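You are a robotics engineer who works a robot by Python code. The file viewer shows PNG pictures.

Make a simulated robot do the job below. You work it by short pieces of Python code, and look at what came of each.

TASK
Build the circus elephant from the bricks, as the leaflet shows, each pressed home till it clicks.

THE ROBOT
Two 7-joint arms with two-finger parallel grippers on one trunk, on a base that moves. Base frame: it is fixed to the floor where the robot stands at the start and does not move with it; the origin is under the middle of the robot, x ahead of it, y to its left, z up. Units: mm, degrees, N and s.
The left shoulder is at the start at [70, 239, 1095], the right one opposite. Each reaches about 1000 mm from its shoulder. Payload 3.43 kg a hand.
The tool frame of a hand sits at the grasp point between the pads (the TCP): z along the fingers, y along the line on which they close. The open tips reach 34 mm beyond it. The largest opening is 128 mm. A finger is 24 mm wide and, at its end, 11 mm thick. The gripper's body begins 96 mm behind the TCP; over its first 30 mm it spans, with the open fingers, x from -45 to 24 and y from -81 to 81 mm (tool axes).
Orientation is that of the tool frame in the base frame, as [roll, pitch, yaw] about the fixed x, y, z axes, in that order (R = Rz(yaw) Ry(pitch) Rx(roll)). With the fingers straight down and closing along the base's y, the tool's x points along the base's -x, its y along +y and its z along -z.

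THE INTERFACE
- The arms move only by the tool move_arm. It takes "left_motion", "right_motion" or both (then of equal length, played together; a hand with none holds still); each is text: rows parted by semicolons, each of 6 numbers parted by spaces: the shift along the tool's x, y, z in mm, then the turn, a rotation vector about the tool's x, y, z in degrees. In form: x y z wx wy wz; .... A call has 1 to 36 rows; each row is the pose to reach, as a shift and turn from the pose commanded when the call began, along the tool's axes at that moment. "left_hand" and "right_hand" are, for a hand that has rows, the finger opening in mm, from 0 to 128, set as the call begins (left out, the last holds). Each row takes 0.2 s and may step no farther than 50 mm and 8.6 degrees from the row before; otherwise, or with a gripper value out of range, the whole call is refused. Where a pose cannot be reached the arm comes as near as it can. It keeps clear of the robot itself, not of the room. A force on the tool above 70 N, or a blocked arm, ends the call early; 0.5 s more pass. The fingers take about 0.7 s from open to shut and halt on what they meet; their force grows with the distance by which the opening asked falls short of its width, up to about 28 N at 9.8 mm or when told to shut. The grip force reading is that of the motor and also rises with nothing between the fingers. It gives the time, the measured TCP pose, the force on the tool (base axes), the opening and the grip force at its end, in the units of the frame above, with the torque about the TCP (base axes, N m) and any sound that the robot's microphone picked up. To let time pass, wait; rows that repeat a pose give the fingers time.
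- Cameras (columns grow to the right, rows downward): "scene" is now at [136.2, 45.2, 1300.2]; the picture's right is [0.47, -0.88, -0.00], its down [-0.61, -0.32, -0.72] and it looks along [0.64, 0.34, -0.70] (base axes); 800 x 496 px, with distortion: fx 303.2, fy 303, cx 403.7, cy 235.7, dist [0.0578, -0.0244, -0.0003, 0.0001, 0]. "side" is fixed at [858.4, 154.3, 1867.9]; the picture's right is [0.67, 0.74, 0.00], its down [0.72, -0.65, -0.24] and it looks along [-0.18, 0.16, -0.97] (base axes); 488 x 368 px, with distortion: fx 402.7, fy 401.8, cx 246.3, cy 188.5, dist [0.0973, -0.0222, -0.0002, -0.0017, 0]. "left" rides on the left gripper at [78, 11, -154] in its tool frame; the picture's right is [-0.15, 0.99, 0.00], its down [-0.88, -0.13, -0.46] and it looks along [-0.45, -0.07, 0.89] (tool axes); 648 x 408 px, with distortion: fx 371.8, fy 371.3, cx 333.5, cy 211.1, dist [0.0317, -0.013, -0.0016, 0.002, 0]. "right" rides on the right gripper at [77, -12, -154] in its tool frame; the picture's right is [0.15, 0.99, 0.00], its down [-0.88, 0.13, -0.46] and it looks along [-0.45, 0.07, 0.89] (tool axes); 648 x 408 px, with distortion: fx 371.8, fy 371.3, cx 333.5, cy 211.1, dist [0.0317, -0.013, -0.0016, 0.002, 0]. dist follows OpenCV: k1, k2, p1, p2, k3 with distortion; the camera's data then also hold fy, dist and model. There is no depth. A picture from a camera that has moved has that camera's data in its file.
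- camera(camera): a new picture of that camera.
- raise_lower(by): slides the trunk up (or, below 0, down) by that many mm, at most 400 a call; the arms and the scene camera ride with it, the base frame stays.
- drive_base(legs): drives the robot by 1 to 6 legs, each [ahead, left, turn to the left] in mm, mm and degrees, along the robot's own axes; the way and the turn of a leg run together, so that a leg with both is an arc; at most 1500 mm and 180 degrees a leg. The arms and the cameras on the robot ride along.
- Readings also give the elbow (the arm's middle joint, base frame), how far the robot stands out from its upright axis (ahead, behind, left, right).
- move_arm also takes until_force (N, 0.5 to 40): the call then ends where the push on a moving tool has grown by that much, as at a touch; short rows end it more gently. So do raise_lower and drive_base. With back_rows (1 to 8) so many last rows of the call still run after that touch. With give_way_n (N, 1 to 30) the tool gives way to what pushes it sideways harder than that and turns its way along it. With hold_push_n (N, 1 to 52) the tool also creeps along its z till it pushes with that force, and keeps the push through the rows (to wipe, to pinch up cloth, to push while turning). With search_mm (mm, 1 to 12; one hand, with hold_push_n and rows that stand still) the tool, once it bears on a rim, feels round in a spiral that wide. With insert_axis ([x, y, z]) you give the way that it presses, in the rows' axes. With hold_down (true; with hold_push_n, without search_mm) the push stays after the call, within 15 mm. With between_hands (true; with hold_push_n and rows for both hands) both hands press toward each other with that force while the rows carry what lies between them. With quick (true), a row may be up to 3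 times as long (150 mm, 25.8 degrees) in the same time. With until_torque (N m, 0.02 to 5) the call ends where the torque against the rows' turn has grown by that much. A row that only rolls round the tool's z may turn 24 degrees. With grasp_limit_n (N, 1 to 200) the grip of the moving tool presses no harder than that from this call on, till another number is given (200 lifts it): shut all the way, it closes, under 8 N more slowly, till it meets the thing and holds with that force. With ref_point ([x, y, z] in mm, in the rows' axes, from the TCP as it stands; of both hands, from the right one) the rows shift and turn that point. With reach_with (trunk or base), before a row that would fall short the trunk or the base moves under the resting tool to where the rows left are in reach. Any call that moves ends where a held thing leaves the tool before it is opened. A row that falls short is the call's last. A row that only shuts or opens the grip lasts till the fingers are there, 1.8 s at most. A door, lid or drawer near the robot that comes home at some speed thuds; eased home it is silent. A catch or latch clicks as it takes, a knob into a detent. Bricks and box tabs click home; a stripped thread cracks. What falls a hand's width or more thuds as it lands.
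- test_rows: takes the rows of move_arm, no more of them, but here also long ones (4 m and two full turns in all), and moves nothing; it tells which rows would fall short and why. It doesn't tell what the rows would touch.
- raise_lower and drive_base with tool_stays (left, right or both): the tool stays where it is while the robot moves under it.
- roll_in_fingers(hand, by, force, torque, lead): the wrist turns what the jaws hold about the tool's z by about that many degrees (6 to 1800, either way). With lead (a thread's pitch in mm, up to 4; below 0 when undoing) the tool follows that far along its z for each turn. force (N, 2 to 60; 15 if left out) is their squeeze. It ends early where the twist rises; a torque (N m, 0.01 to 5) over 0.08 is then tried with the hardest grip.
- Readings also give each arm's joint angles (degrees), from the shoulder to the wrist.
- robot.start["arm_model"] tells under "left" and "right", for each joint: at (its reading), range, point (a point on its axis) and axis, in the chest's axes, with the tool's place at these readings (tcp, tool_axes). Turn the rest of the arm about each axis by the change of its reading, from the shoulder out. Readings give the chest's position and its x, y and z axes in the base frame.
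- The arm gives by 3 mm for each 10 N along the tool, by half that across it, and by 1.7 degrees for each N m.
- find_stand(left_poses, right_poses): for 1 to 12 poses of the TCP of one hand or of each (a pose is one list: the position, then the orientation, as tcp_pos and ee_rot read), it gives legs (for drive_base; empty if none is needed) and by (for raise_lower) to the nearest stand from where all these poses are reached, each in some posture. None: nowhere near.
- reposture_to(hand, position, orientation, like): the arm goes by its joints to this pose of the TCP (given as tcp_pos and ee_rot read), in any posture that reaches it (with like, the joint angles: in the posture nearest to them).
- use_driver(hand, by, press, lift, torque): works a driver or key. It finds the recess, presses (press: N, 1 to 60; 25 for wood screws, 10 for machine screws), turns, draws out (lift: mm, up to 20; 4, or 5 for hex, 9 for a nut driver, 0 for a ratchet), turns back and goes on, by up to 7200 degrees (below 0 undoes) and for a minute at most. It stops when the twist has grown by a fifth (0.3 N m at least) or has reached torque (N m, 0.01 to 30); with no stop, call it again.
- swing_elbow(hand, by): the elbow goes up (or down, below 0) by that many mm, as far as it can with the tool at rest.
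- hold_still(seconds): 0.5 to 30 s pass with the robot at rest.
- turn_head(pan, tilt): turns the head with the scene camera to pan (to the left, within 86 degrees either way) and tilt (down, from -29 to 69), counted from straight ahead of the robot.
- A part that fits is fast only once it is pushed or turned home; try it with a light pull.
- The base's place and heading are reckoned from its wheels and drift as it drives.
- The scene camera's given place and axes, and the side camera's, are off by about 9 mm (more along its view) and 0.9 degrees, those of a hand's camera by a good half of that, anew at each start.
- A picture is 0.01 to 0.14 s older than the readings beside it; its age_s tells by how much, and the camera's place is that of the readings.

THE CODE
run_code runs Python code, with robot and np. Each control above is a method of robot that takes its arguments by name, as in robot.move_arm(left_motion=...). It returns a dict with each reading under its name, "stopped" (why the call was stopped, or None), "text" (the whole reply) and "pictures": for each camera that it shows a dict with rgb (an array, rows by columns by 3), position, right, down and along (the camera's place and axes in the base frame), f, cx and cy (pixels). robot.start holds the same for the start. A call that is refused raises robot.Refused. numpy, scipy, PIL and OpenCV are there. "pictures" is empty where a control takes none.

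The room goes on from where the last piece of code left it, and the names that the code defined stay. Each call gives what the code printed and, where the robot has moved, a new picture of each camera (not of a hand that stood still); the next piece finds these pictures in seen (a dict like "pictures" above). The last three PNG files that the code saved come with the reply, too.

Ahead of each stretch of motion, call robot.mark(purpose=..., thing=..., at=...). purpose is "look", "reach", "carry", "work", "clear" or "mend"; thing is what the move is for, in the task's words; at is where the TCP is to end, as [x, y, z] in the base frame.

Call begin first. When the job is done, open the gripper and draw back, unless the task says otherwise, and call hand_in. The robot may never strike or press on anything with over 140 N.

Request:
begin()

```text
The code runs in /workdir/runs/start0.
time_s: 0.0
left_tcp_pos: [504.6, 498.3, 1082.6]
left_ee_rot: [-180.0, 0.0, 179.9]
left_wrist_force: [-0.1, -0.4, 0.9]
left_wrist_torque: [-0.03, 0.0, -0.01]
left_opening: 127.9
left_grip_force: 0.1
left_joint angles: [114.4, 70.2, -85.5, 99.2, 103.4, -115.4, 32.4]
left_elbow: [227.1, 633.9, 1168.5]
right_tcp_pos: [677.4, -8.6, 1039.8]
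right_ee_rot: [-179.9, 0.0, 179.9]
right_wrist_force: [-0.4, 0.2, 0.1]
right_wrist_torque: [0.0, 0.04, -0.01]
right_opening: 127.8
right_grip_force: 0.0
right_joint angles: [100.6, 9.3, -77.8, 69.0, -85.1, 106.5, -118.5]
right_elbow: [490.6, -276.5, 1180.5]
trunk travel left (down, up): [-575.0, 365.0]
robot x, y, heading: [-1.4, 0.5, 0.1]
stands out: [730.0, 299.0, 706.0, 355.0]
chest position: [5.3, 0.8, 1093.9]
chest axes: [[1.0, 0.0, -0.0041], [0.0, 1.0, -0.0019], [0.0041, 0.0019, 1.0]]
head pan, tilt: [27.9, 43.8]
at 0 s; pictures: scene, right, left, side
```

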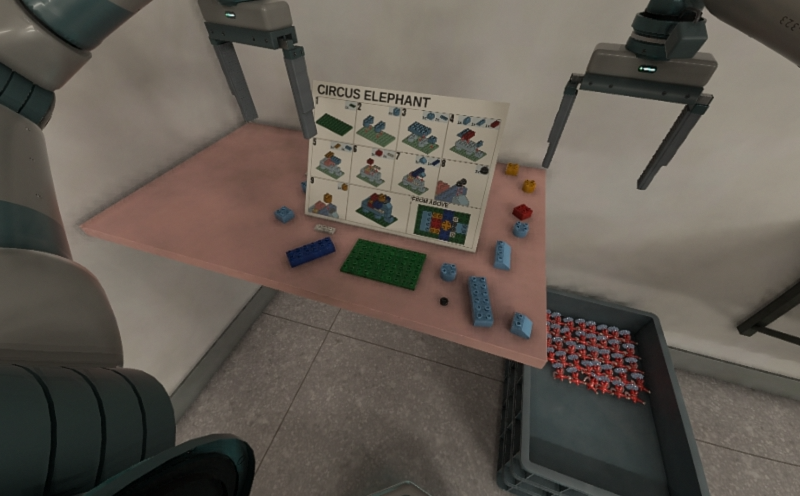

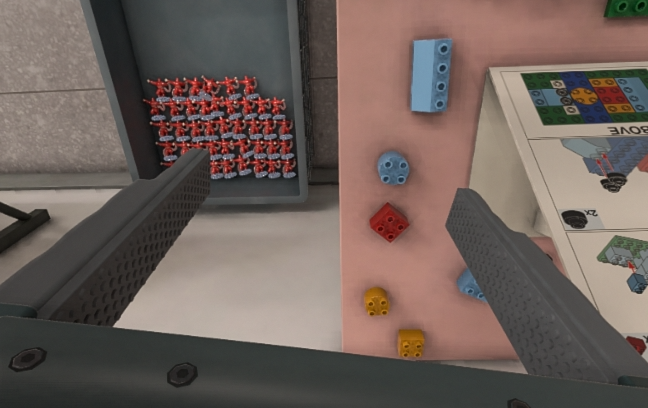

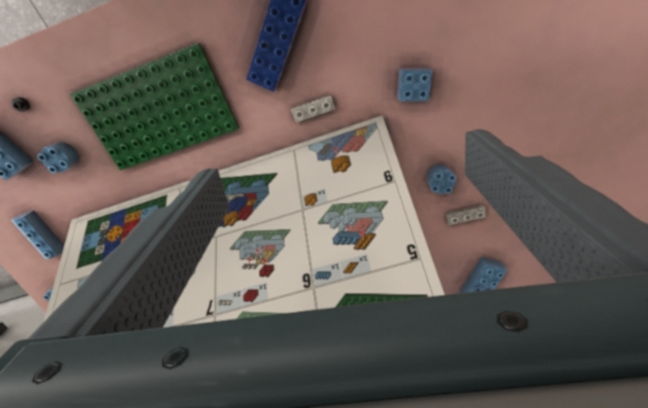

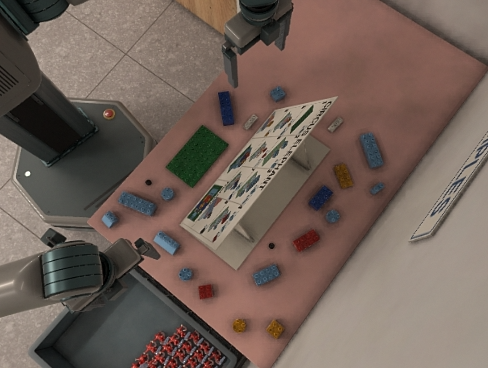

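```python
import cv2, os, json
from PIL import Image
print(robot.start.keys())
P=robot.start['pictures']
for k,v in P.items():
    print(k, {a:(b if a!='rgb' else b.shape) for a,b in v.items()})
def save(a,name,box=None,s=1):
    if box is not None:
        a=a[box[1]:box[3],box[0]:box[2]]
    if s!=1: a=cv2.resize(a,None,fx=s,fy=s,interpolation=cv2.INTER_CUBIC)
    Image.fromarray(a).save(name)
save(P['scene']['rgb'],'a.png',(295,70,525,260),6)
save(P['side']['rgb'],'b.png',(80,60,420,350),4)
print(robot.start['arm_model'])
print(os.getcwd(), os.listdir('.'))
```

```text
dict_keys(['stopped', 'text', 'time_s', 'left_tcp_pos', 'left_ee_rot', 'left_wrist_force', 'left_wrist_torque', 'left_opening', 'left_grip_force', 'left_joint angles', 'left_elbow', 'right_tcp_pos', 'right_ee_rot', 'right_wrist_force', 'right_wrist_torque', 'right_opening', 'right_grip_force', 'right_joint angles', 'right_elbow', 'trunk travel left (down, up)', 'robot x, y, heading', 'stands out', 'chest position', 'chest axes', 'head pan, tilt', 'pictures', 'arm_model'])
scene {'position': array([ 136.2,   45.2, 1300.2]), 'right': array([ 4.673e-01, -8.841e-01, -3.000e-04]), 'down': array([-0.6146, -0.3247, -0.7189]), 'along': array([ 0.6355,  0.3361, -0.6951]), 'f': 303.2, 'cx': 403.7, 'cy': 235.7, 'fy': 303.0, 'dist': array([ 0.0578, -0.0244, -0.0003,  0.0001,  0.    ]), 'model': 'radial', 'age_s': 0.045, 'rgb': (496, 800, 3)}
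right {'position': array([ 600.5,  -20. , 1195.4]), 'right': array([-0.1447,  0.9895,  0.    ]), 'down': array([0.8816, 0.1288, 0.4541]), 'along': array([ 0.4493,  0.0657, -0.891 ]), 'f': 371.8, 'cx': 333.5, 'cy': 211.1, 'fy': 371.3, 'dist': array([ 0.0317, -0.013 , -0.0016,  0.002 ,  0.    ]), 'model': 'radial', 'age_s': 0.042, 'rgb': (408, 648, 3)}
left {'position': array([ 428.3,  511.1, 1235.9]), 'right': array([ 1.460e-01,  9.893e-01, -8.000e-04]), 'down': array([ 0.8811, -0.1296,  0.4548]), 'along': array([ 0.4498, -0.0671, -0.8906]), 'f': 371.8, 'cx': 333.5, 'cy': 211.1, 'fy': 371.3, 'dist': array([ 0.0317, -0.013 , -0.0016,  0.002 ,  0.    ]), 'model': 'radial', 'age_s': 0.02, 'rgb': (408, 648, 3)}
side {'position': array([ 858.4,  154.3, 1867.9]), 'right': array([0.6682, 0.744 , 0.    ]), 'down': array([ 0.7222, -0.6486, -0.2404]), 'along': array([-0.1789,  0.1606, -0.9707]), 'f': 402.7, 'cx': 246.3, 'cy': 188.5, 'fy': 401.8, 'dist': array([ 0.0973, -0.0222, -0.0002, -0.0017,  0.    ]), 'model': 'radial', 'age_s': 0.095, 'rgb': (368, 488, 3)}
{'left': {'at': [114.43, 70.18, -85.54, 99.24, 103.43, -115.36, 32.42], 'range': [[-66.0, 170.0], [-23.0, 147.0], [-147.0, 147.0], [2.0, 144.0], [-164.0, 164.0], [-115.0, 115.0], [-172.0, 172.0]], 'point': [[65.5, 161.2, 0.9], [65.5, 237.4, 1.1], [105.1, 358.2, 19.5], [224.3, 629.2, 77.5], [320.3, 605.4, 131.1], [494.2, 494.3, 230.1], [494.6, 494.5, 175.1]], 'axis': [[0.0, -1.0, -0.0019], [-0.4173, -0.0017, 0.9088], [-0.3081, -0.9405, -0.1433], [0.4825, -0.0247, -0.8755], [-0.7598, 0.4855, -0.4325], [-0.536, -0.8442, -0.0062], [-0.0072, -0.0028, 1.0]], 'slides': [False, False, False, False, False, False, False], 'tcp': [495.9, 495.0, -5.9], 'tool_axes': [[-1.0, 0.0, -0.0072], [-0.0001, 1.0, 0.0028], [0.0072, 0.0028, -1.0]]},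 'right': {'at': [100.58, 9.33, -77.77, 68.95, -85.14, 106.51, -118.51], 'range': [[-66.0, 170.0], [-23.0, 147.0], [-147.0, 147.0], [2.0, 144.0], [-164.0, 164.0], [-115.0, 115.0], [-172.0, 172.0]], 'point': [[65.5, -165.4, 0.3], [65.5, -241.5, 0.2], [190.1, -262.4, 23.9], [484.5, -279.7, 87.2], [561.8, -205.3, 121.3], [666.2, -12.8, 187.7], [666.7, -12.6, 132.7]], 'axis': [[0.0, -1.0, -0.0019], [0.1877, 0.0019, -0.9822], [0.9692, -0.1625, 0.1849], [-0.2172, -0.2108, 0.9531], [0.4563, 0.8412, 0.2901], [-0.8782, 0.4782, -0.0054], [0.0076, 0.0028, -1.0]], 'slides': [False, False, False, False, False, False, False], 'tcp': [668.0, -12.1, -48.3], 'tool_axes': [[-1.0, 0.0011, -0.0076], [0.001, 1.0, 0.0028], [0.0076, 0.0028, -1.0]]}}
/workdir/runs/start0 ['now.json', '.link', '.new', 'a.png', '.mark', '.shown', 'printed.txt', 'pics', 'b.png']
at 0 s; pictures: a.png, b.png
```

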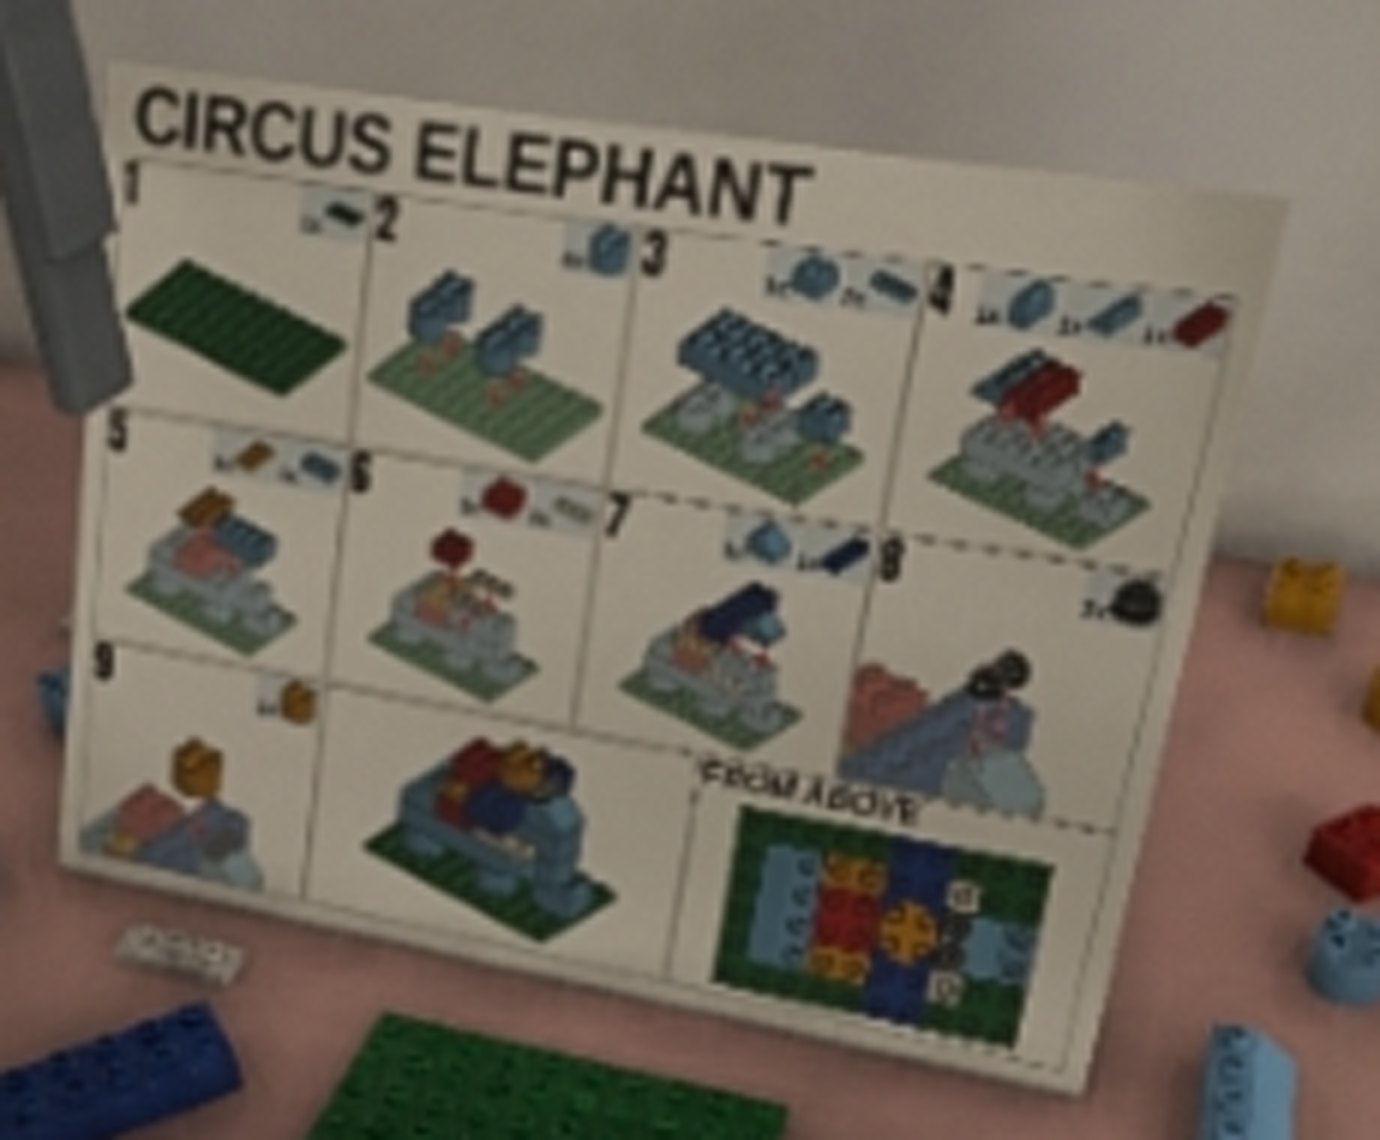

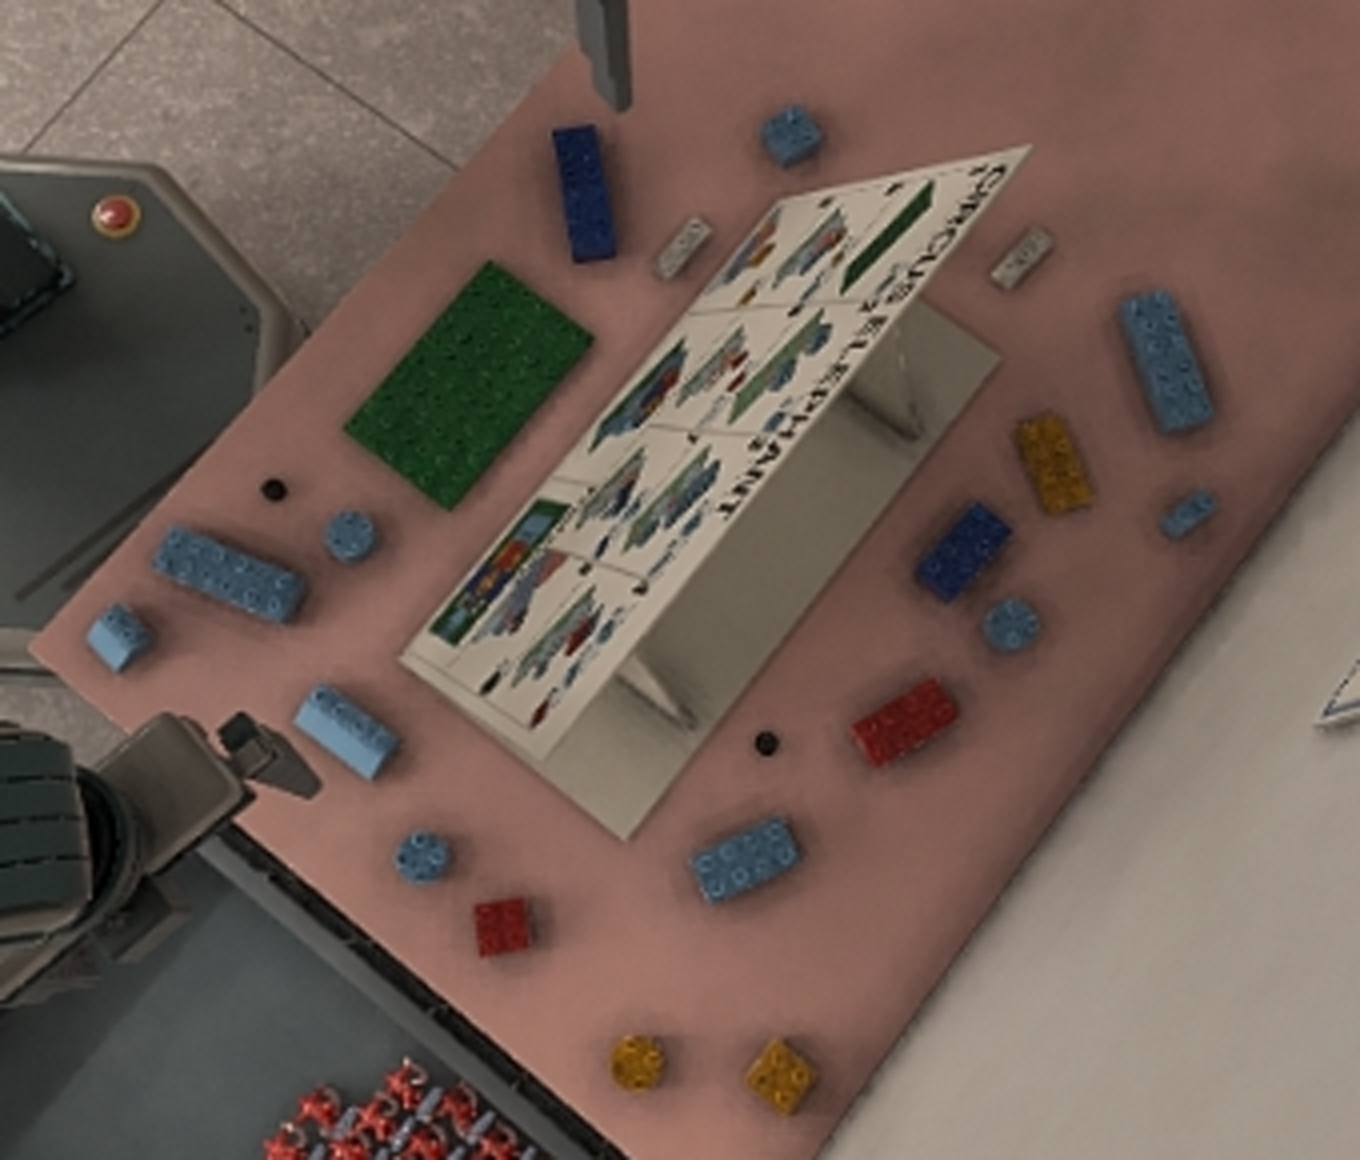

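```python
save(P['left']['rgb'][::-1,::-1].copy(),'a.png',(100,60,648,408),3)
save(P['right']['rgb'][::-1,::-1].copy(),'b.png',(0,30,320,408),3)
save(P['scene']['rgb'],'c.png',(260,150,560,350),5)
print(os.listdir('pics'))
```

```text
['001_scene.png', '001_right.png', '000_scene.png', '000_left.json', '001_right.json', '000_left.png', '000_scene.json', '001_side.png', '001_side.json', '000_right.png', '001_left.png', '001_left.json', '000_side.json', '001_scene.json', '000_right.json', '000_side.png']
at 0 s; pictures: a.png, b.png, c.png
```

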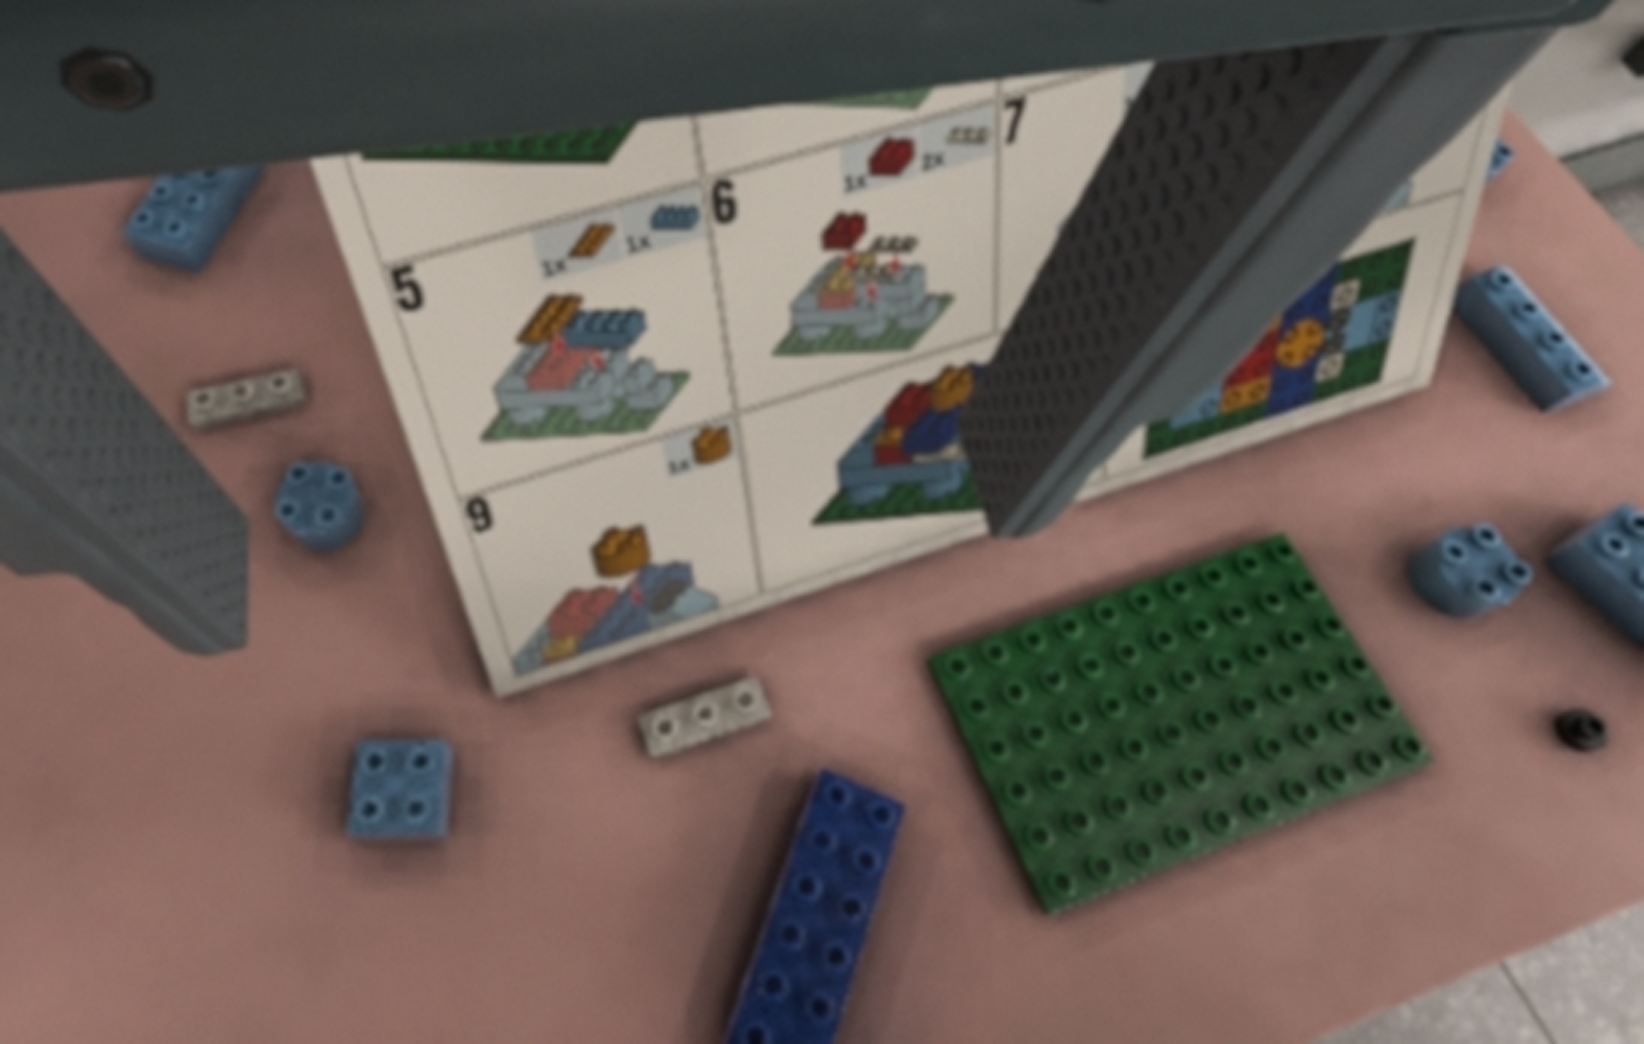

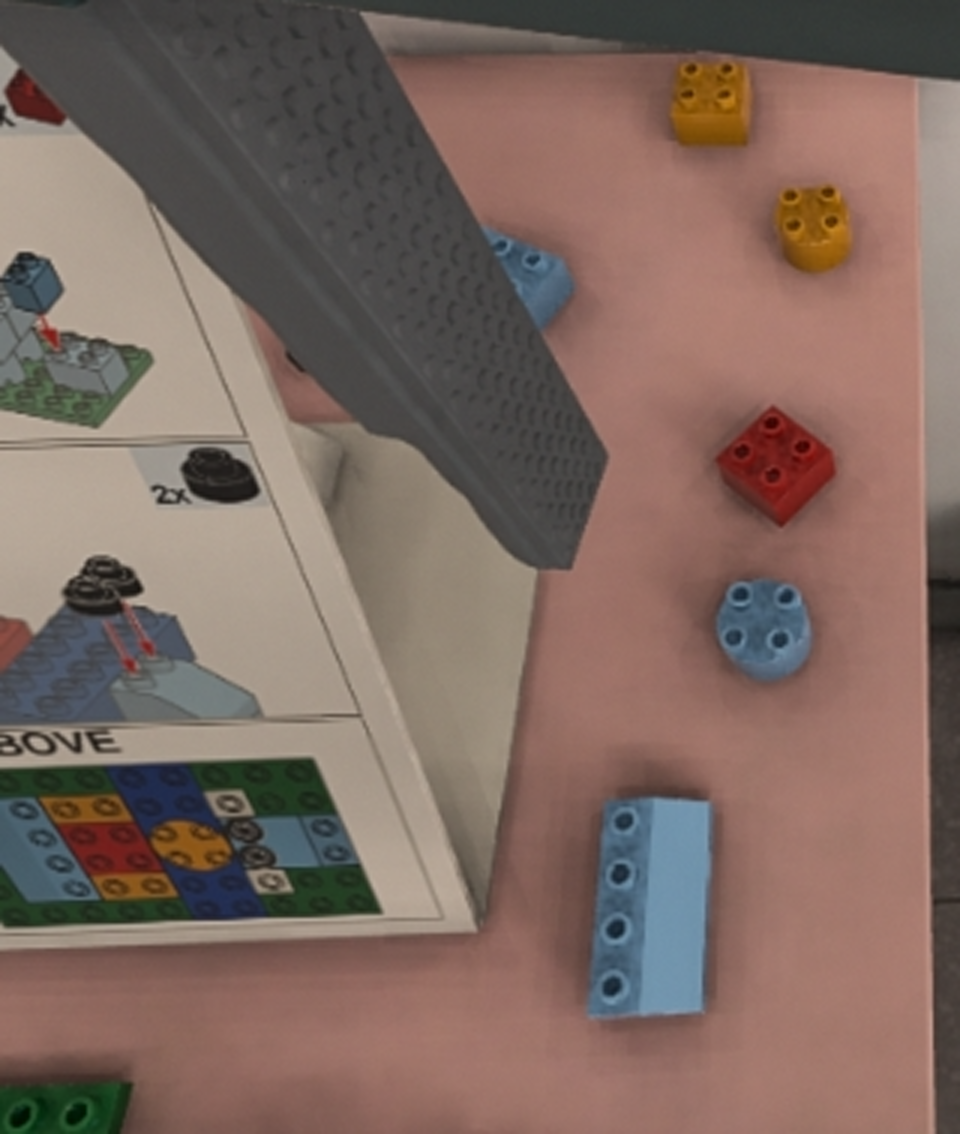

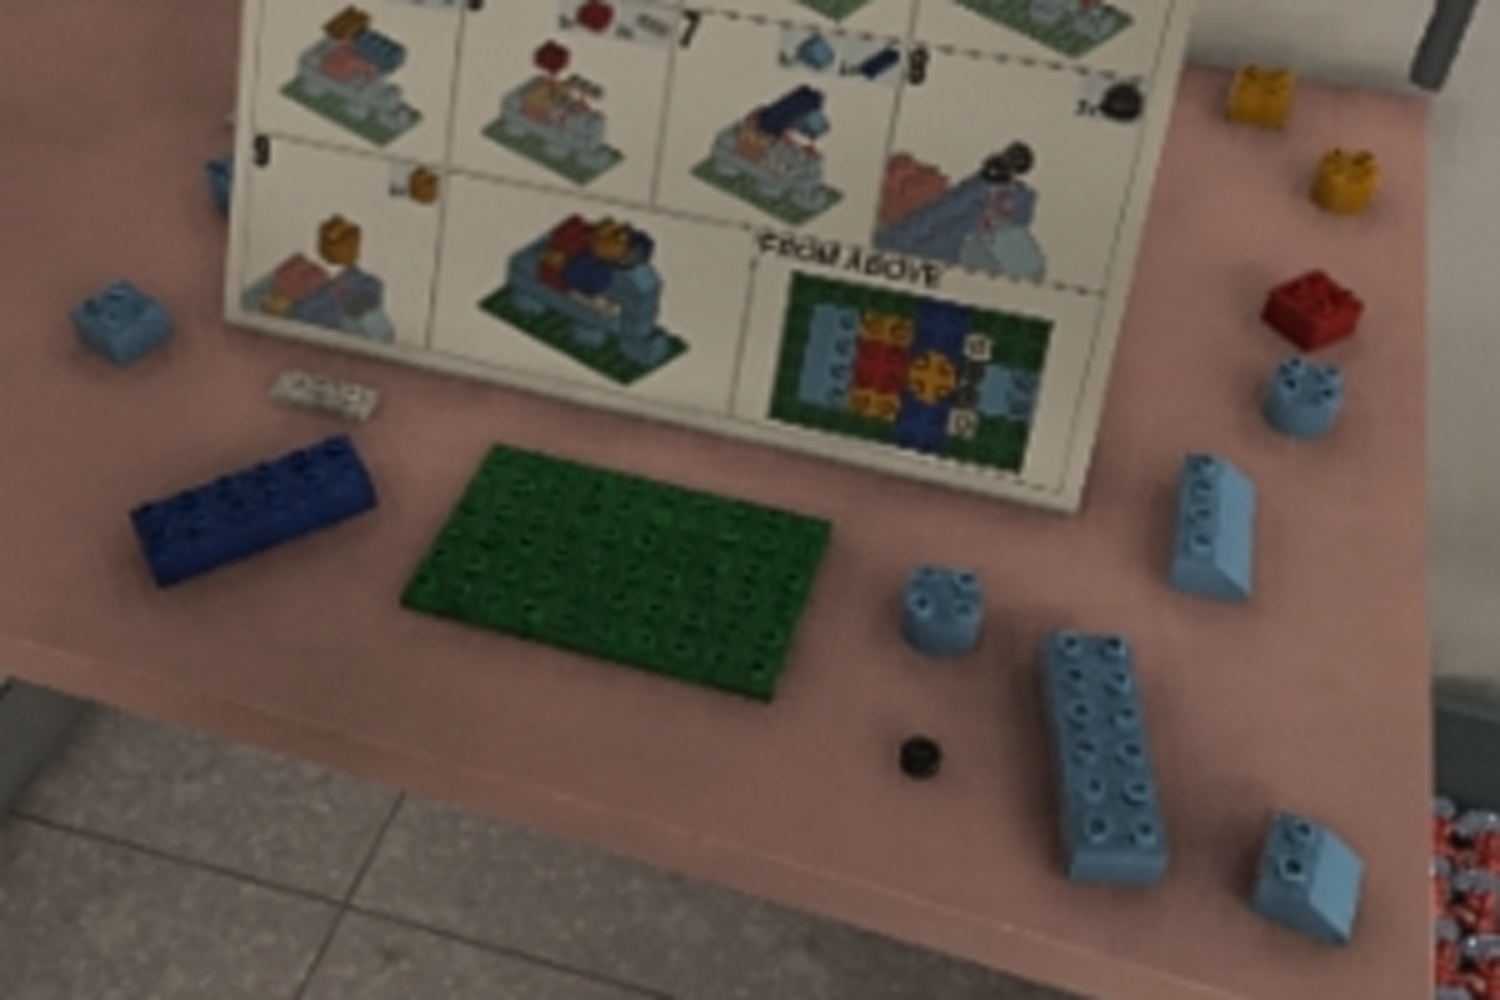

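```python
from scipy.spatial.transform import Rotation as Rot
from scipy.optimize import least_squares
np.set_printoptions(precision=2,suppress=True,linewidth=160)
def Kof(c): return np.array([[c['f'],0,c['cx']],[0,c['fy'],c['cy']],[0,0,1.]])
def Rof(c):
    M=np.array([c['right'],c['down'],c['along']]).T
    u,s,vt=np.linalg.svd(M); return u@vt
def ray(c,uv):
    uv=np.array(uv,float).reshape(-1,1,2)
    n=cv2.undistortPoints(uv,Kof(c),np.array(c['dist'])).reshape(-1,2)
    d=np.c_[n,np.ones(len(n))]@Rof(c).T
    return d/np.linalg.norm(d,axis=1)[:,None]
def onz(c,uv,z):
    d=ray(c,uv); p=np.array(c['position']); t=(z-p[2])/d[:,2]
    r=p+d*t[:,None]
    return r[0] if np.ndim(uv)==1 else r
def proj(c,X):
    X1=np.array(X,float).reshape(-1,3)
    q=(X1-c['position'])@Rof(c)
    x=q[:,0]/q[:,2]; y=q[:,1]/q[:,2]; k1,k2,p1,p2,k3=c['dist']; r2=x*x+y*y
    g=1+k1*r2+k2*r2*r2
    xd=x*g+2*p1*x*y+p2*(r2+2*x*x); yd=y*g+p1*(r2+2*y*y)+2*p2*x*y
    r=np.c_[xd*c['f']+c['cx'],yd*c['fy']+c['cy']]
    return r[0] if np.ndim(X)==1 else r
def tri(obs):
    A=np.zeros((3,3));b=np.zeros(3)
    for c,uv in obs:
        d=ray(c,uv)[0]; M=np.eye(3)-np.outer(d,d); A+=M;b+=M@c['position']
    X=np.linalg.solve(A,b)
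    return X,[np.round(proj(c,X)-np.array(uv),1) for c,uv in obs]
def un(p,box,s): return (np.array(p,float)+.5)/s-.5+np.array(box[:2])
def unflip(p,box,s):
    q=un(p,box,s); return np.array([647,407])-q
sc=[un(p,(260,150),5) for p in [(497,445),(831,521),(772,700),(402,603)]]
sd=[un(p,(80,60),4) for p in [(595,340),(450,511),(345,428),(491,260)]]
lf=[unflip(p,(100,60),3) for p in [(930,658),(1283,534),(1432,760),(1047,914)]]
C=[]
for a,b,c in zip(sc,sd,lf):
    X,e=tri([(P['scene'],a),(P['side'],b),(P['left'],c)]); C.append(X);print(X,e)
C=np.array(C);print([np.linalg.norm(C[i]-C[(i+1)%4]) for i in range(4)])
# leaflet corners
for a,b in zip([(108,60),(1290,197),(1087,1095),(60,862)],[(1031,146),(547,759),(400,658),(780,199)]):
    print(tri([(P['scene'],un(a,(295,70),6)),(P['side'],un(b,(80,60),4))]))
```

```text
[531.04 378.49 796.94] [array([-2.2,  1.7]), array([-0.5, -0.3]), array([-0.6,  6.3])]
[559.4  220.35 798.43] [array([-2.8,  1.5]), array([-1. ,  0.5]), array([-0.4,  5. ])]
[464.54 202.82 795.74] [array([-3.2,  0.5]), array([-1.7,  0.9]), array([1.4, 4.4])]
[435.42 362.53 795.25] [array([-2.3,  1.2]), array([-1. , -0.2]), array([0.8, 6.8])]
[np.float64(160.67195894843806), np.float64(96.50255615094893), np.float64(162.34349031444194), np.float64(96.95820333284931)]
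(array([ 690.35,  566.87, 1073.32]), [array([0.1, 0.1]), array([ 0. , -0.1])])
(array([ 765.21,  153.95, 1072.68]), [array([-3.4, -0.5]), array([-2.1,  2.6])])
(array([617.75, 126.34, 803.6 ]), [array([-3.3, -0.8]), array([-1.9,  2.1])])
(array([543.86, 544.95, 805.2 ]), [array([-0.3, -0.1]), array([-0.1,  0.2])])
at 0 s; pictures: none, as the robot has not moved
```

```python
S=P['side']
b={'navy6':(585,193),'white_f':(683,248),'lb22':(791,133),'white_b':(1022,258),'lb6_b':(1167,360),'yplate':(1053,462),'lb12':(1189,513),'navy4':(963,551),'round_b':(1012,624),'red4':(905,721),'black_b':(766,743),'lb4':(746,859),'yround':(637,1062),'ysq':(781,1077),'red22':(501,927),'round_r':(421,857),'slope4':(347,730),'slope2':(120,637),'lb6_f':(228,574),'round_f':(350,536),'black_f':(274,489)}
B0={}
u0=np.array([0.985,0.174]);v0=np.array([-0.174,0.985]);c0=C.mean(0)[:2]
print('plate centre',c0)
def tv(X): return np.array([(X[:2]-c0)@u0,(X[:2]-c0)@v0])
for k,p in b.items():
    X=onz(S,un(p,(80,60),4),812 if k[:2] not in('wh','bl','yp') else 802); B0[k]=X; print(k,X,tv(X))
print('round_l',onz(P['left'],unflip((313,492),(100,60),3),812))
print('stand foot',[ (X,tv(X)) for X in [onz(S,un(p,(80,60),4),795) for p in [(625,840),(1002,358)]]])
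print('table side',[ (X,tv(X)) for X in [onz(S,p,792) for p in [(87,222),(270,367),(484,73),(240,60),(172,130)]]])
print('table scene',[ (X,tv(X)) for X in [onz(P['scene'],p,792) for p in [(80,228),(546,363),(546,167),(251,122)]]])
print('crate', [onz(P['scene'],p,300) for p in [(548,286),(658,313),(510,362),(520,468)]])
print('crate', tri([(P['side'],(30,354)),(P['scene'],(715,496))]))
print('base', [onz(S,p,250) for p in [(120,100),(157,142),(90,222),(28,222)]])
save(S['rgb'],'a.png',None,3)
save(P['scene']['rgb'],'b.png',None,2)
```

```text
plate centre [497.6  291.05]
navy6 [450.01 443.46 812.  ] [-20.35 158.41]
white_f [524.04 470.15 802.  ] [ 57.21 171.82]
lb22 [513.58 583.27 812.  ] [ 66.58 285.06]
white_b [690.01 642.46 802.  ] [250.67 312.67]
lb6_b [811.27 657.91 812.  ] [372.8  306.79]
yplate [810.52 552.6  802.  ] [353.73 203.18]
lb12 [896.41 590.54 812.  ] [444.93 225.61]
navy4 [814.76 460.32 812.  ] [341.85 111.55]
round_b [871.67 449.51 812.  ] [396.03  91.  ]
red4 [870.81 352.24 812.  ] [378.26  -4.66]
black_b [820.5  276.09 802.  ] [315.45 -70.92]
lb4 [866.28 215.38 812.  ] [ 349.98 -138.68]
yround [910.66  82.96 812.  ] [ 370.66 -276.83]
ysq [976.27 143.18 812.  ] [ 445.76 -228.93]
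red22 [793.45  72.31 812.  ] [ 253.35 -266.93]
round_r [726.48  62.41 812.  ] [ 185.66 -265.03]
slope4 [632.16  78.32 812.  ] [  95.52 -232.95]
slope2 [485.84   7.82 812.  ] [ -60.86 -276.93]
lb6_f [499.12  85.57 812.  ] [ -34.26 -202.65]
round_f [532.59 161.65 812.  ] [  11.95 -133.54]
black_f [469.77 144.48 802.  ] [ -52.92 -139.53]
round_l [624.11 617.69 812.  ]
stand foot [(array([804.9 , 165.92, 795.  ]), array([ 280.91, -176.71])), (array([732.91, 582.62, 795.  ]), array([282.51, 246.26]))]
table side [(array([446.09, -43.49, 792.  ]), array([-108.95, -320.56])), (array([1033.72,   75.  ,  792.  ]), array([ 490.48, -306.09])), (array([ 861.16, 1066.3 ,  792.  ]), array([493.  , 700.36])), (array([355.86, 580.82, 792.  ]), array([-89.2 , 310.09])), (array([391.79, 290.05, 792.  ]), array([-104.4 ,   17.44]))]
table scene [(array([262.03, 988.38, 792.  ]), array([-110.7 ,  727.87])), (array([442.18, -59.97, 792.  ]), array([-115.66, -336.11])), (array([1076.76,   44.67,  792.  ]), array([ 527.6 , -343.45])), (array([ 881.33, 1099.93,  792.  ]), array([518.72, 729.98]))]
crate [array([1064.04, -117.83,  300.  ]), array([1125.11, -487.03,  300.  ]), array([685.84, -58.62, 300.  ]), array([ 421.55, -146.38,  300.  ])]
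crate (array([ 534.61, -503.24,  422.17]), [array([-1.8,  0.9]), array([-3.1, -1.5])])
base [array([-96.39, 280.4 , 250.  ]), array([156.71, 276.72, 250.  ]), array([ 246.22, -134.51,  250.  ]), array([  86.52, -310.01,  250.  ])]
at 0 s; pictures: a.png, b.png
```

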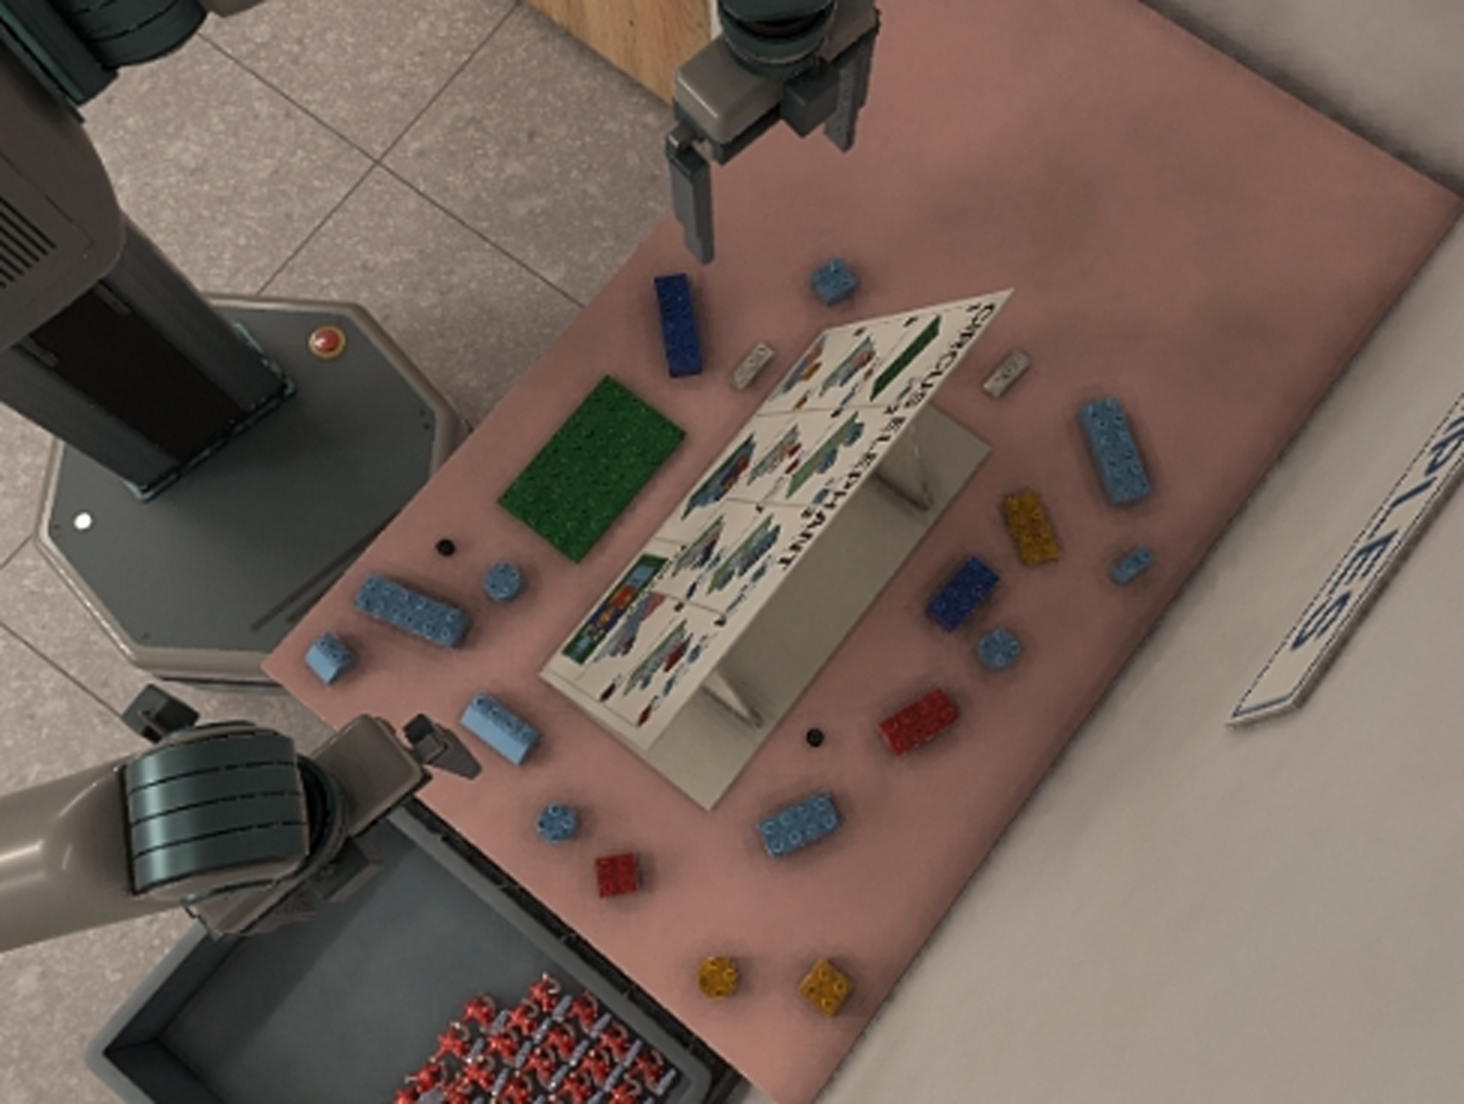

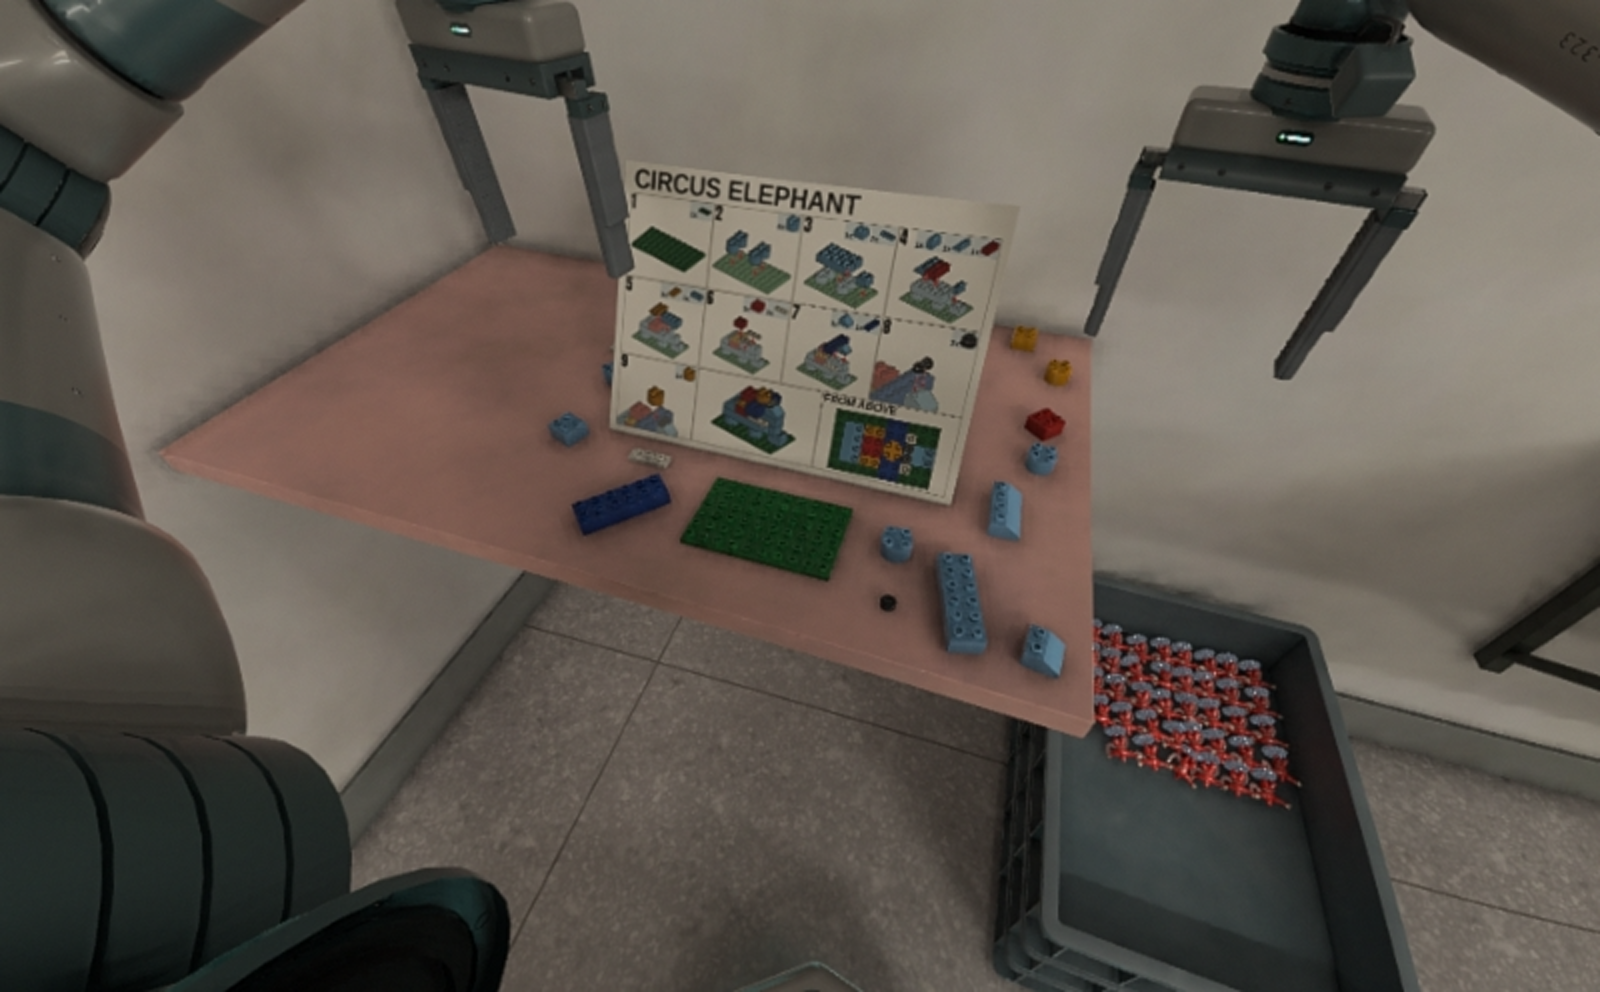

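```python
def show(name,c,pts,z):
    print(name)
    for p in pts:
        X=onz(c,p,z); print('  ',p,X,tv(X))
show('wood',S,[(173,0),(223,34)],0)
show('skirt left',P['scene'],[(176,430),(268,300)],0)
show('skirt back',P['scene'],[(680,378),(799,402)],0)
show('crate bottom',P['scene'],[(498,485),(505,380)],0)
show('table left edge side',S,[(380,0),(486,67)],792)
show('table back edge side',S,[(487,78),(400,196),(272,365)],792)
show('table right edge rightcam',P['right'],[(337,5),(342,345)],792)
show('table back edge rightcam',P['right'],[(430,361),(515,359)],792)
print('crate far right corner',tri([(P['scene'],(657,315)),(P['right'],(120,215))]))
print('crate far left corner',tri([(P['side'],(237,367)),(P['right'],(304,200))]))
print('crate near left corner',tri([(P['side'],(30,351)),(P['scene'],(524,463))]))
for a,b_,r in [((637,1062),(1347,165),(812,212)),((781,1077),(1263,80),(708,85)),((501,927),(1315,292),(772,450)),((421,857),(1308,378),(760,618))]:
    print(tri([(S,un(a,(80,60),4)),(P['scene'],un(b_,(260,150),5)),(P['right'],unflip(r,(0,30),3))]))
print(robot.test_rows(right_motion='0 100 0 0 0 0; 100 100 100 0 0 0'))
```

```text
wood
   (173, 0) [-506.29  861.87    0.  ] [-889.51  736.94]
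   (223, 34) [-183.55  927.86   -0.  ] [-560.13  745.78]
skirt left
   (176, 430) [ 37.46 930.81   0.  ] [-341.92  710.24]
   (268, 300) [ 597.34 1058.22    0.  ] [231.73 738.31]
skirt back
   (680, 378) [1113.04 -706.78    0.  ] [  432.58 -1089.94]
   (799, 402) [ 1219.08 -1116.96     0.  ] [  465.66 -1512.43]
crate bottom
   (498, 485) [ 427.98 -150.1     0.  ] [-145.34 -422.42]
   (505, 380) [767.29 -89.26   0.  ] [ 199.47 -421.53]
table left edge side
   (380, 0) [ 493.08 1026.04  792.  ] [123.43 724.76]
   (486, 67) [ 852.36 1084.5   792.  ] [487.5  719.82]
table back edge side
   (487, 78) [ 877.16 1060.41  792.  ] [507.73 691.78]
   (400, 196) [953.94 628.04 792.  ] [508.13 252.54]
   (272, 365) [1033.74   81.65  792.  ] [ 491.66 -299.54]
table right edge rightcam
   (337, 5) [587.78 -18.73 792.  ] [  34.92 -320.82]
   (342, 345) [1023.68   54.5   792.  ] [ 477.02 -324.54]
table back edge rightcam
   (430, 361) [1036.61  191.89  792.  ] [ 513.67 -191.45]
   (515, 359) [1012.79  316.41  792.  ] [511.87 -64.66]
crate far right corner (array([1167.39, -527.12,  256.09]), [array([6.3, 0.1]), array([ 7.3, -1.3])])
crate far left corner (array([1033.7 ,  -42.62,  298.25]), [array([ 0.9, -1.7]), array([-2.4,  0.5])])
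crate near left corner (array([ 477.1 , -288.99,  469.3 ]), [array([ 38.1, -56.7]), array([88.7,  0.4])])
(array([910.58,  78.53, 828.17]), [array([-1.5,  1.9]), array([-2.8, -1.2]), array([-1.7, -1.8])])
(array([974.93, 138.59, 829.58]), [array([-1.3,  1.6]), array([-2.2, -1.1]), array([-1.6, -1.6])])
(array([795.03,  69.45, 826.83]), [array([-1.1,  1.3]), array([-3. , -1.6]), array([-3.2, -2.4])])
(array([728.84,  59.07, 826.67]), [array([-1.3,  1.4]), array([-3.6, -1.7]), array([-3.7, -2.2])])
{'stopped': None, 'text': 'every row is in reach', 'every row is in reach': '', 'pictures': {}}
at 0 s; pictures: scene, side
```

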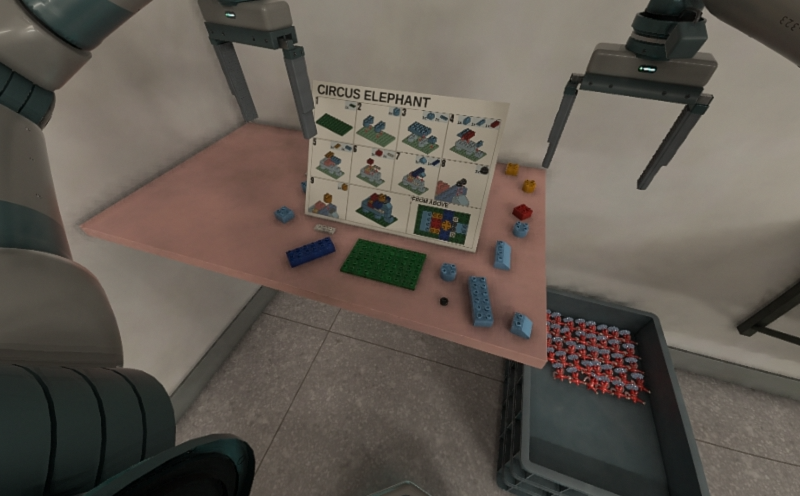

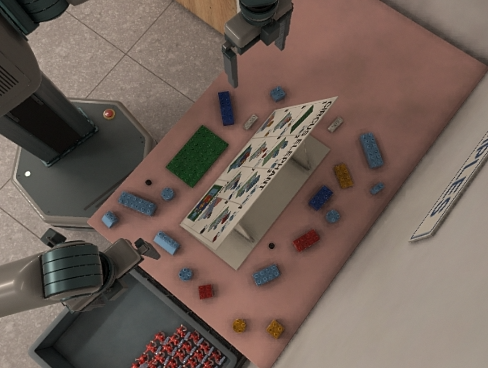

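```python
AM=robot.start['arm_model']
def rv(v): return Rot.from_rotvec(v).as_matrix()
def fk(h,q):
    m=AM[h]; R=np.eye(3); t=np.zeros(3); pts=[]
    for i in range(7):
        p=np.array(m['point'][i]); a=np.array(m['axis'][i]); a=a/np.linalg.norm(a)
        pts.append(R@p+t)
        Ri=rv(a*np.radians(q[i]-m['at'][i])); t=t+R@(p-Ri@p); R=R@Ri
    return R@np.array(m['tcp'])+t, R@np.array(m['tool_axes']).T, np.array(pts)
def Rdown(psi): return Rot.from_euler('xyz',[180,0,psi],degrees=True).as_matrix()
def ik(h,p,R,q0,elz=None,w=0.02):
    lo=np.array([r[0] for r in AM[h]['range']]);hi=np.array([r[1] for r in AM[h]['range']])
    def f(q):
        t,Rr,pts=fk(h,q)
        r=[t-p,Rot.from_matrix(Rr@R.T).as_rotvec()*300,(q-q0)*w]
        if elz is not None: r.append([(pts[3][2]-elz)*0.05])
        return np.concatenate(r)
    s=least_squares(f,np.clip(q0,lo+.01,hi-.01),bounds=(lo,hi))
    t,Rr,pts=fk(h,s.x)
    return s.x,np.linalg.norm(s.fun[:6]),pts
B0['round_l']=np.array([624.,618,812])
stand=np.array([-310,-30]); zc=1300
for h,names in [('left',['round_l','round_b','lb22','lb6_b','lb12','yplate','white_b','navy6','red4','plate']),('right',['round_f','round_r','slope4','red4','lb4','red22','slope2','black_b','yround','plate'])]:
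    for n in names:
        t=tv(B0[n]) if n!='plate' else np.zeros(2)
        p=np.r_[t-stand,832-zc]
        q,e,pts=ik(h,p,Rdown(180),np.array(AM[h]['at']),elz=0)
        el=pts[3]+np.r_[stand,zc]; wr=pts[5]+np.r_[stand,zc]
        s=(237-el[0])/(wr[0]-el[0]); cr=el+s*(wr-el)
        print(h,n,q.round(0),round(e,1),'elbow',el.round(0),'cross',cr.round(0) if 0<s<1 else '')
```

```text
left round_l [  93.   49. -136.  111.   74.  -49.   67.] 0.0 elbow [  54.  516. 1295.] cross 
left round_b [  92.    6. -144.   62.  125.  -46.   40.] 0.0 elbow [ 184.  235. 1288.] cross [ 237.  199. 1233.]
left lb22 [  93.   53. -143.  129.   54.  -51.   88.] 0.0 elbow [  33.  536. 1292.] cross 
left lb6_b [  92.   30. -140.   70.  114.  -46.   29.] 0.0 elbow [ 138.  403. 1291.] cross [ 237.  362. 1197.]
left lb12 [  88.   13. -147.   47.  136.  -51.   18.] 0.2 elbow [ 176.  287. 1264.] cross [ 237.  273. 1219.]
left yplate [  92.   24. -137.   77.  106.  -46.   46.] 0.0 elbow [ 157.  361. 1293.] cross [ 237.  296. 1202.]
left white_b [  93.   45. -134.   98.   86.  -48.   53.] 0.0 elbow [  77.  493. 1295.] cross [ 237.  327. 1086.]
left navy6 [  88.   26. -147.  141.   38.  -59.  131.] 0.1 elbow [ 147.  380. 1261.] cross 
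left red4 [  92.   -3. -145.   60.  128.  -46.   46.] 0.0 elbow [ 183.  163. 1287.] cross [ 237.  116. 1226.]
left plate [  92.   -1. -140.  129.   54.  -52.  142.] 0.0 elbow [ 184.  176. 1291.] cross 
right round_f [  92.    9. -144.  133. -132.   52.  -42.] 0.0 elbow [ 182. -321. 1292.] cross 
right round_r [  93.   36. -136.  112. -107.   49.  -99.] 0.0 elbow [ 116. -505. 1296.] cross 
right slope4 [  93.   32. -141.  126. -122.   51.  -76.] 0.0 elbow [ 130. -482. 1295.] cross 
right red4 [  90.  -10. -147.   53.  -47.   48. -135.] 0.1 elbow [ 174. -178. 1274.] cross [ 237. -125. 1211.]
right lb4 [  92.   10. -137.   74.  -71.   46. -125.] 0.0 elbow [ 182. -327. 1293.] cross [ 237. -265. 1219.]
right red22 [  93.   33. -134.   99.  -95.   48. -112.] 0.0 elbow [ 129. -484. 1296.] cross [ 237. -295. 1098.]
right slope2 [  83.   40. -147.  144. -147.   63.  -59.] 13.3 elbow [  88. -534. 1231.] cross 
right black_b [  92.    5. -136.   78.  -75.   46. -114.] 0.0 elbow [ 185. -286. 1294.] cross [ 237. -200. 1204.]
right yround [  92.   23. -138.   73.  -69.   46. -140.] 0.0 elbow [ 160. -417. 1292.] cross [ 237. -366. 1210.]
right plate [  92.   -9. -137.  122. -118.   50.  -39.] 0.0 elbow [ 175. -180. 1294.] cross
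at 0 s; pictures: none, as the robot has not moved
```

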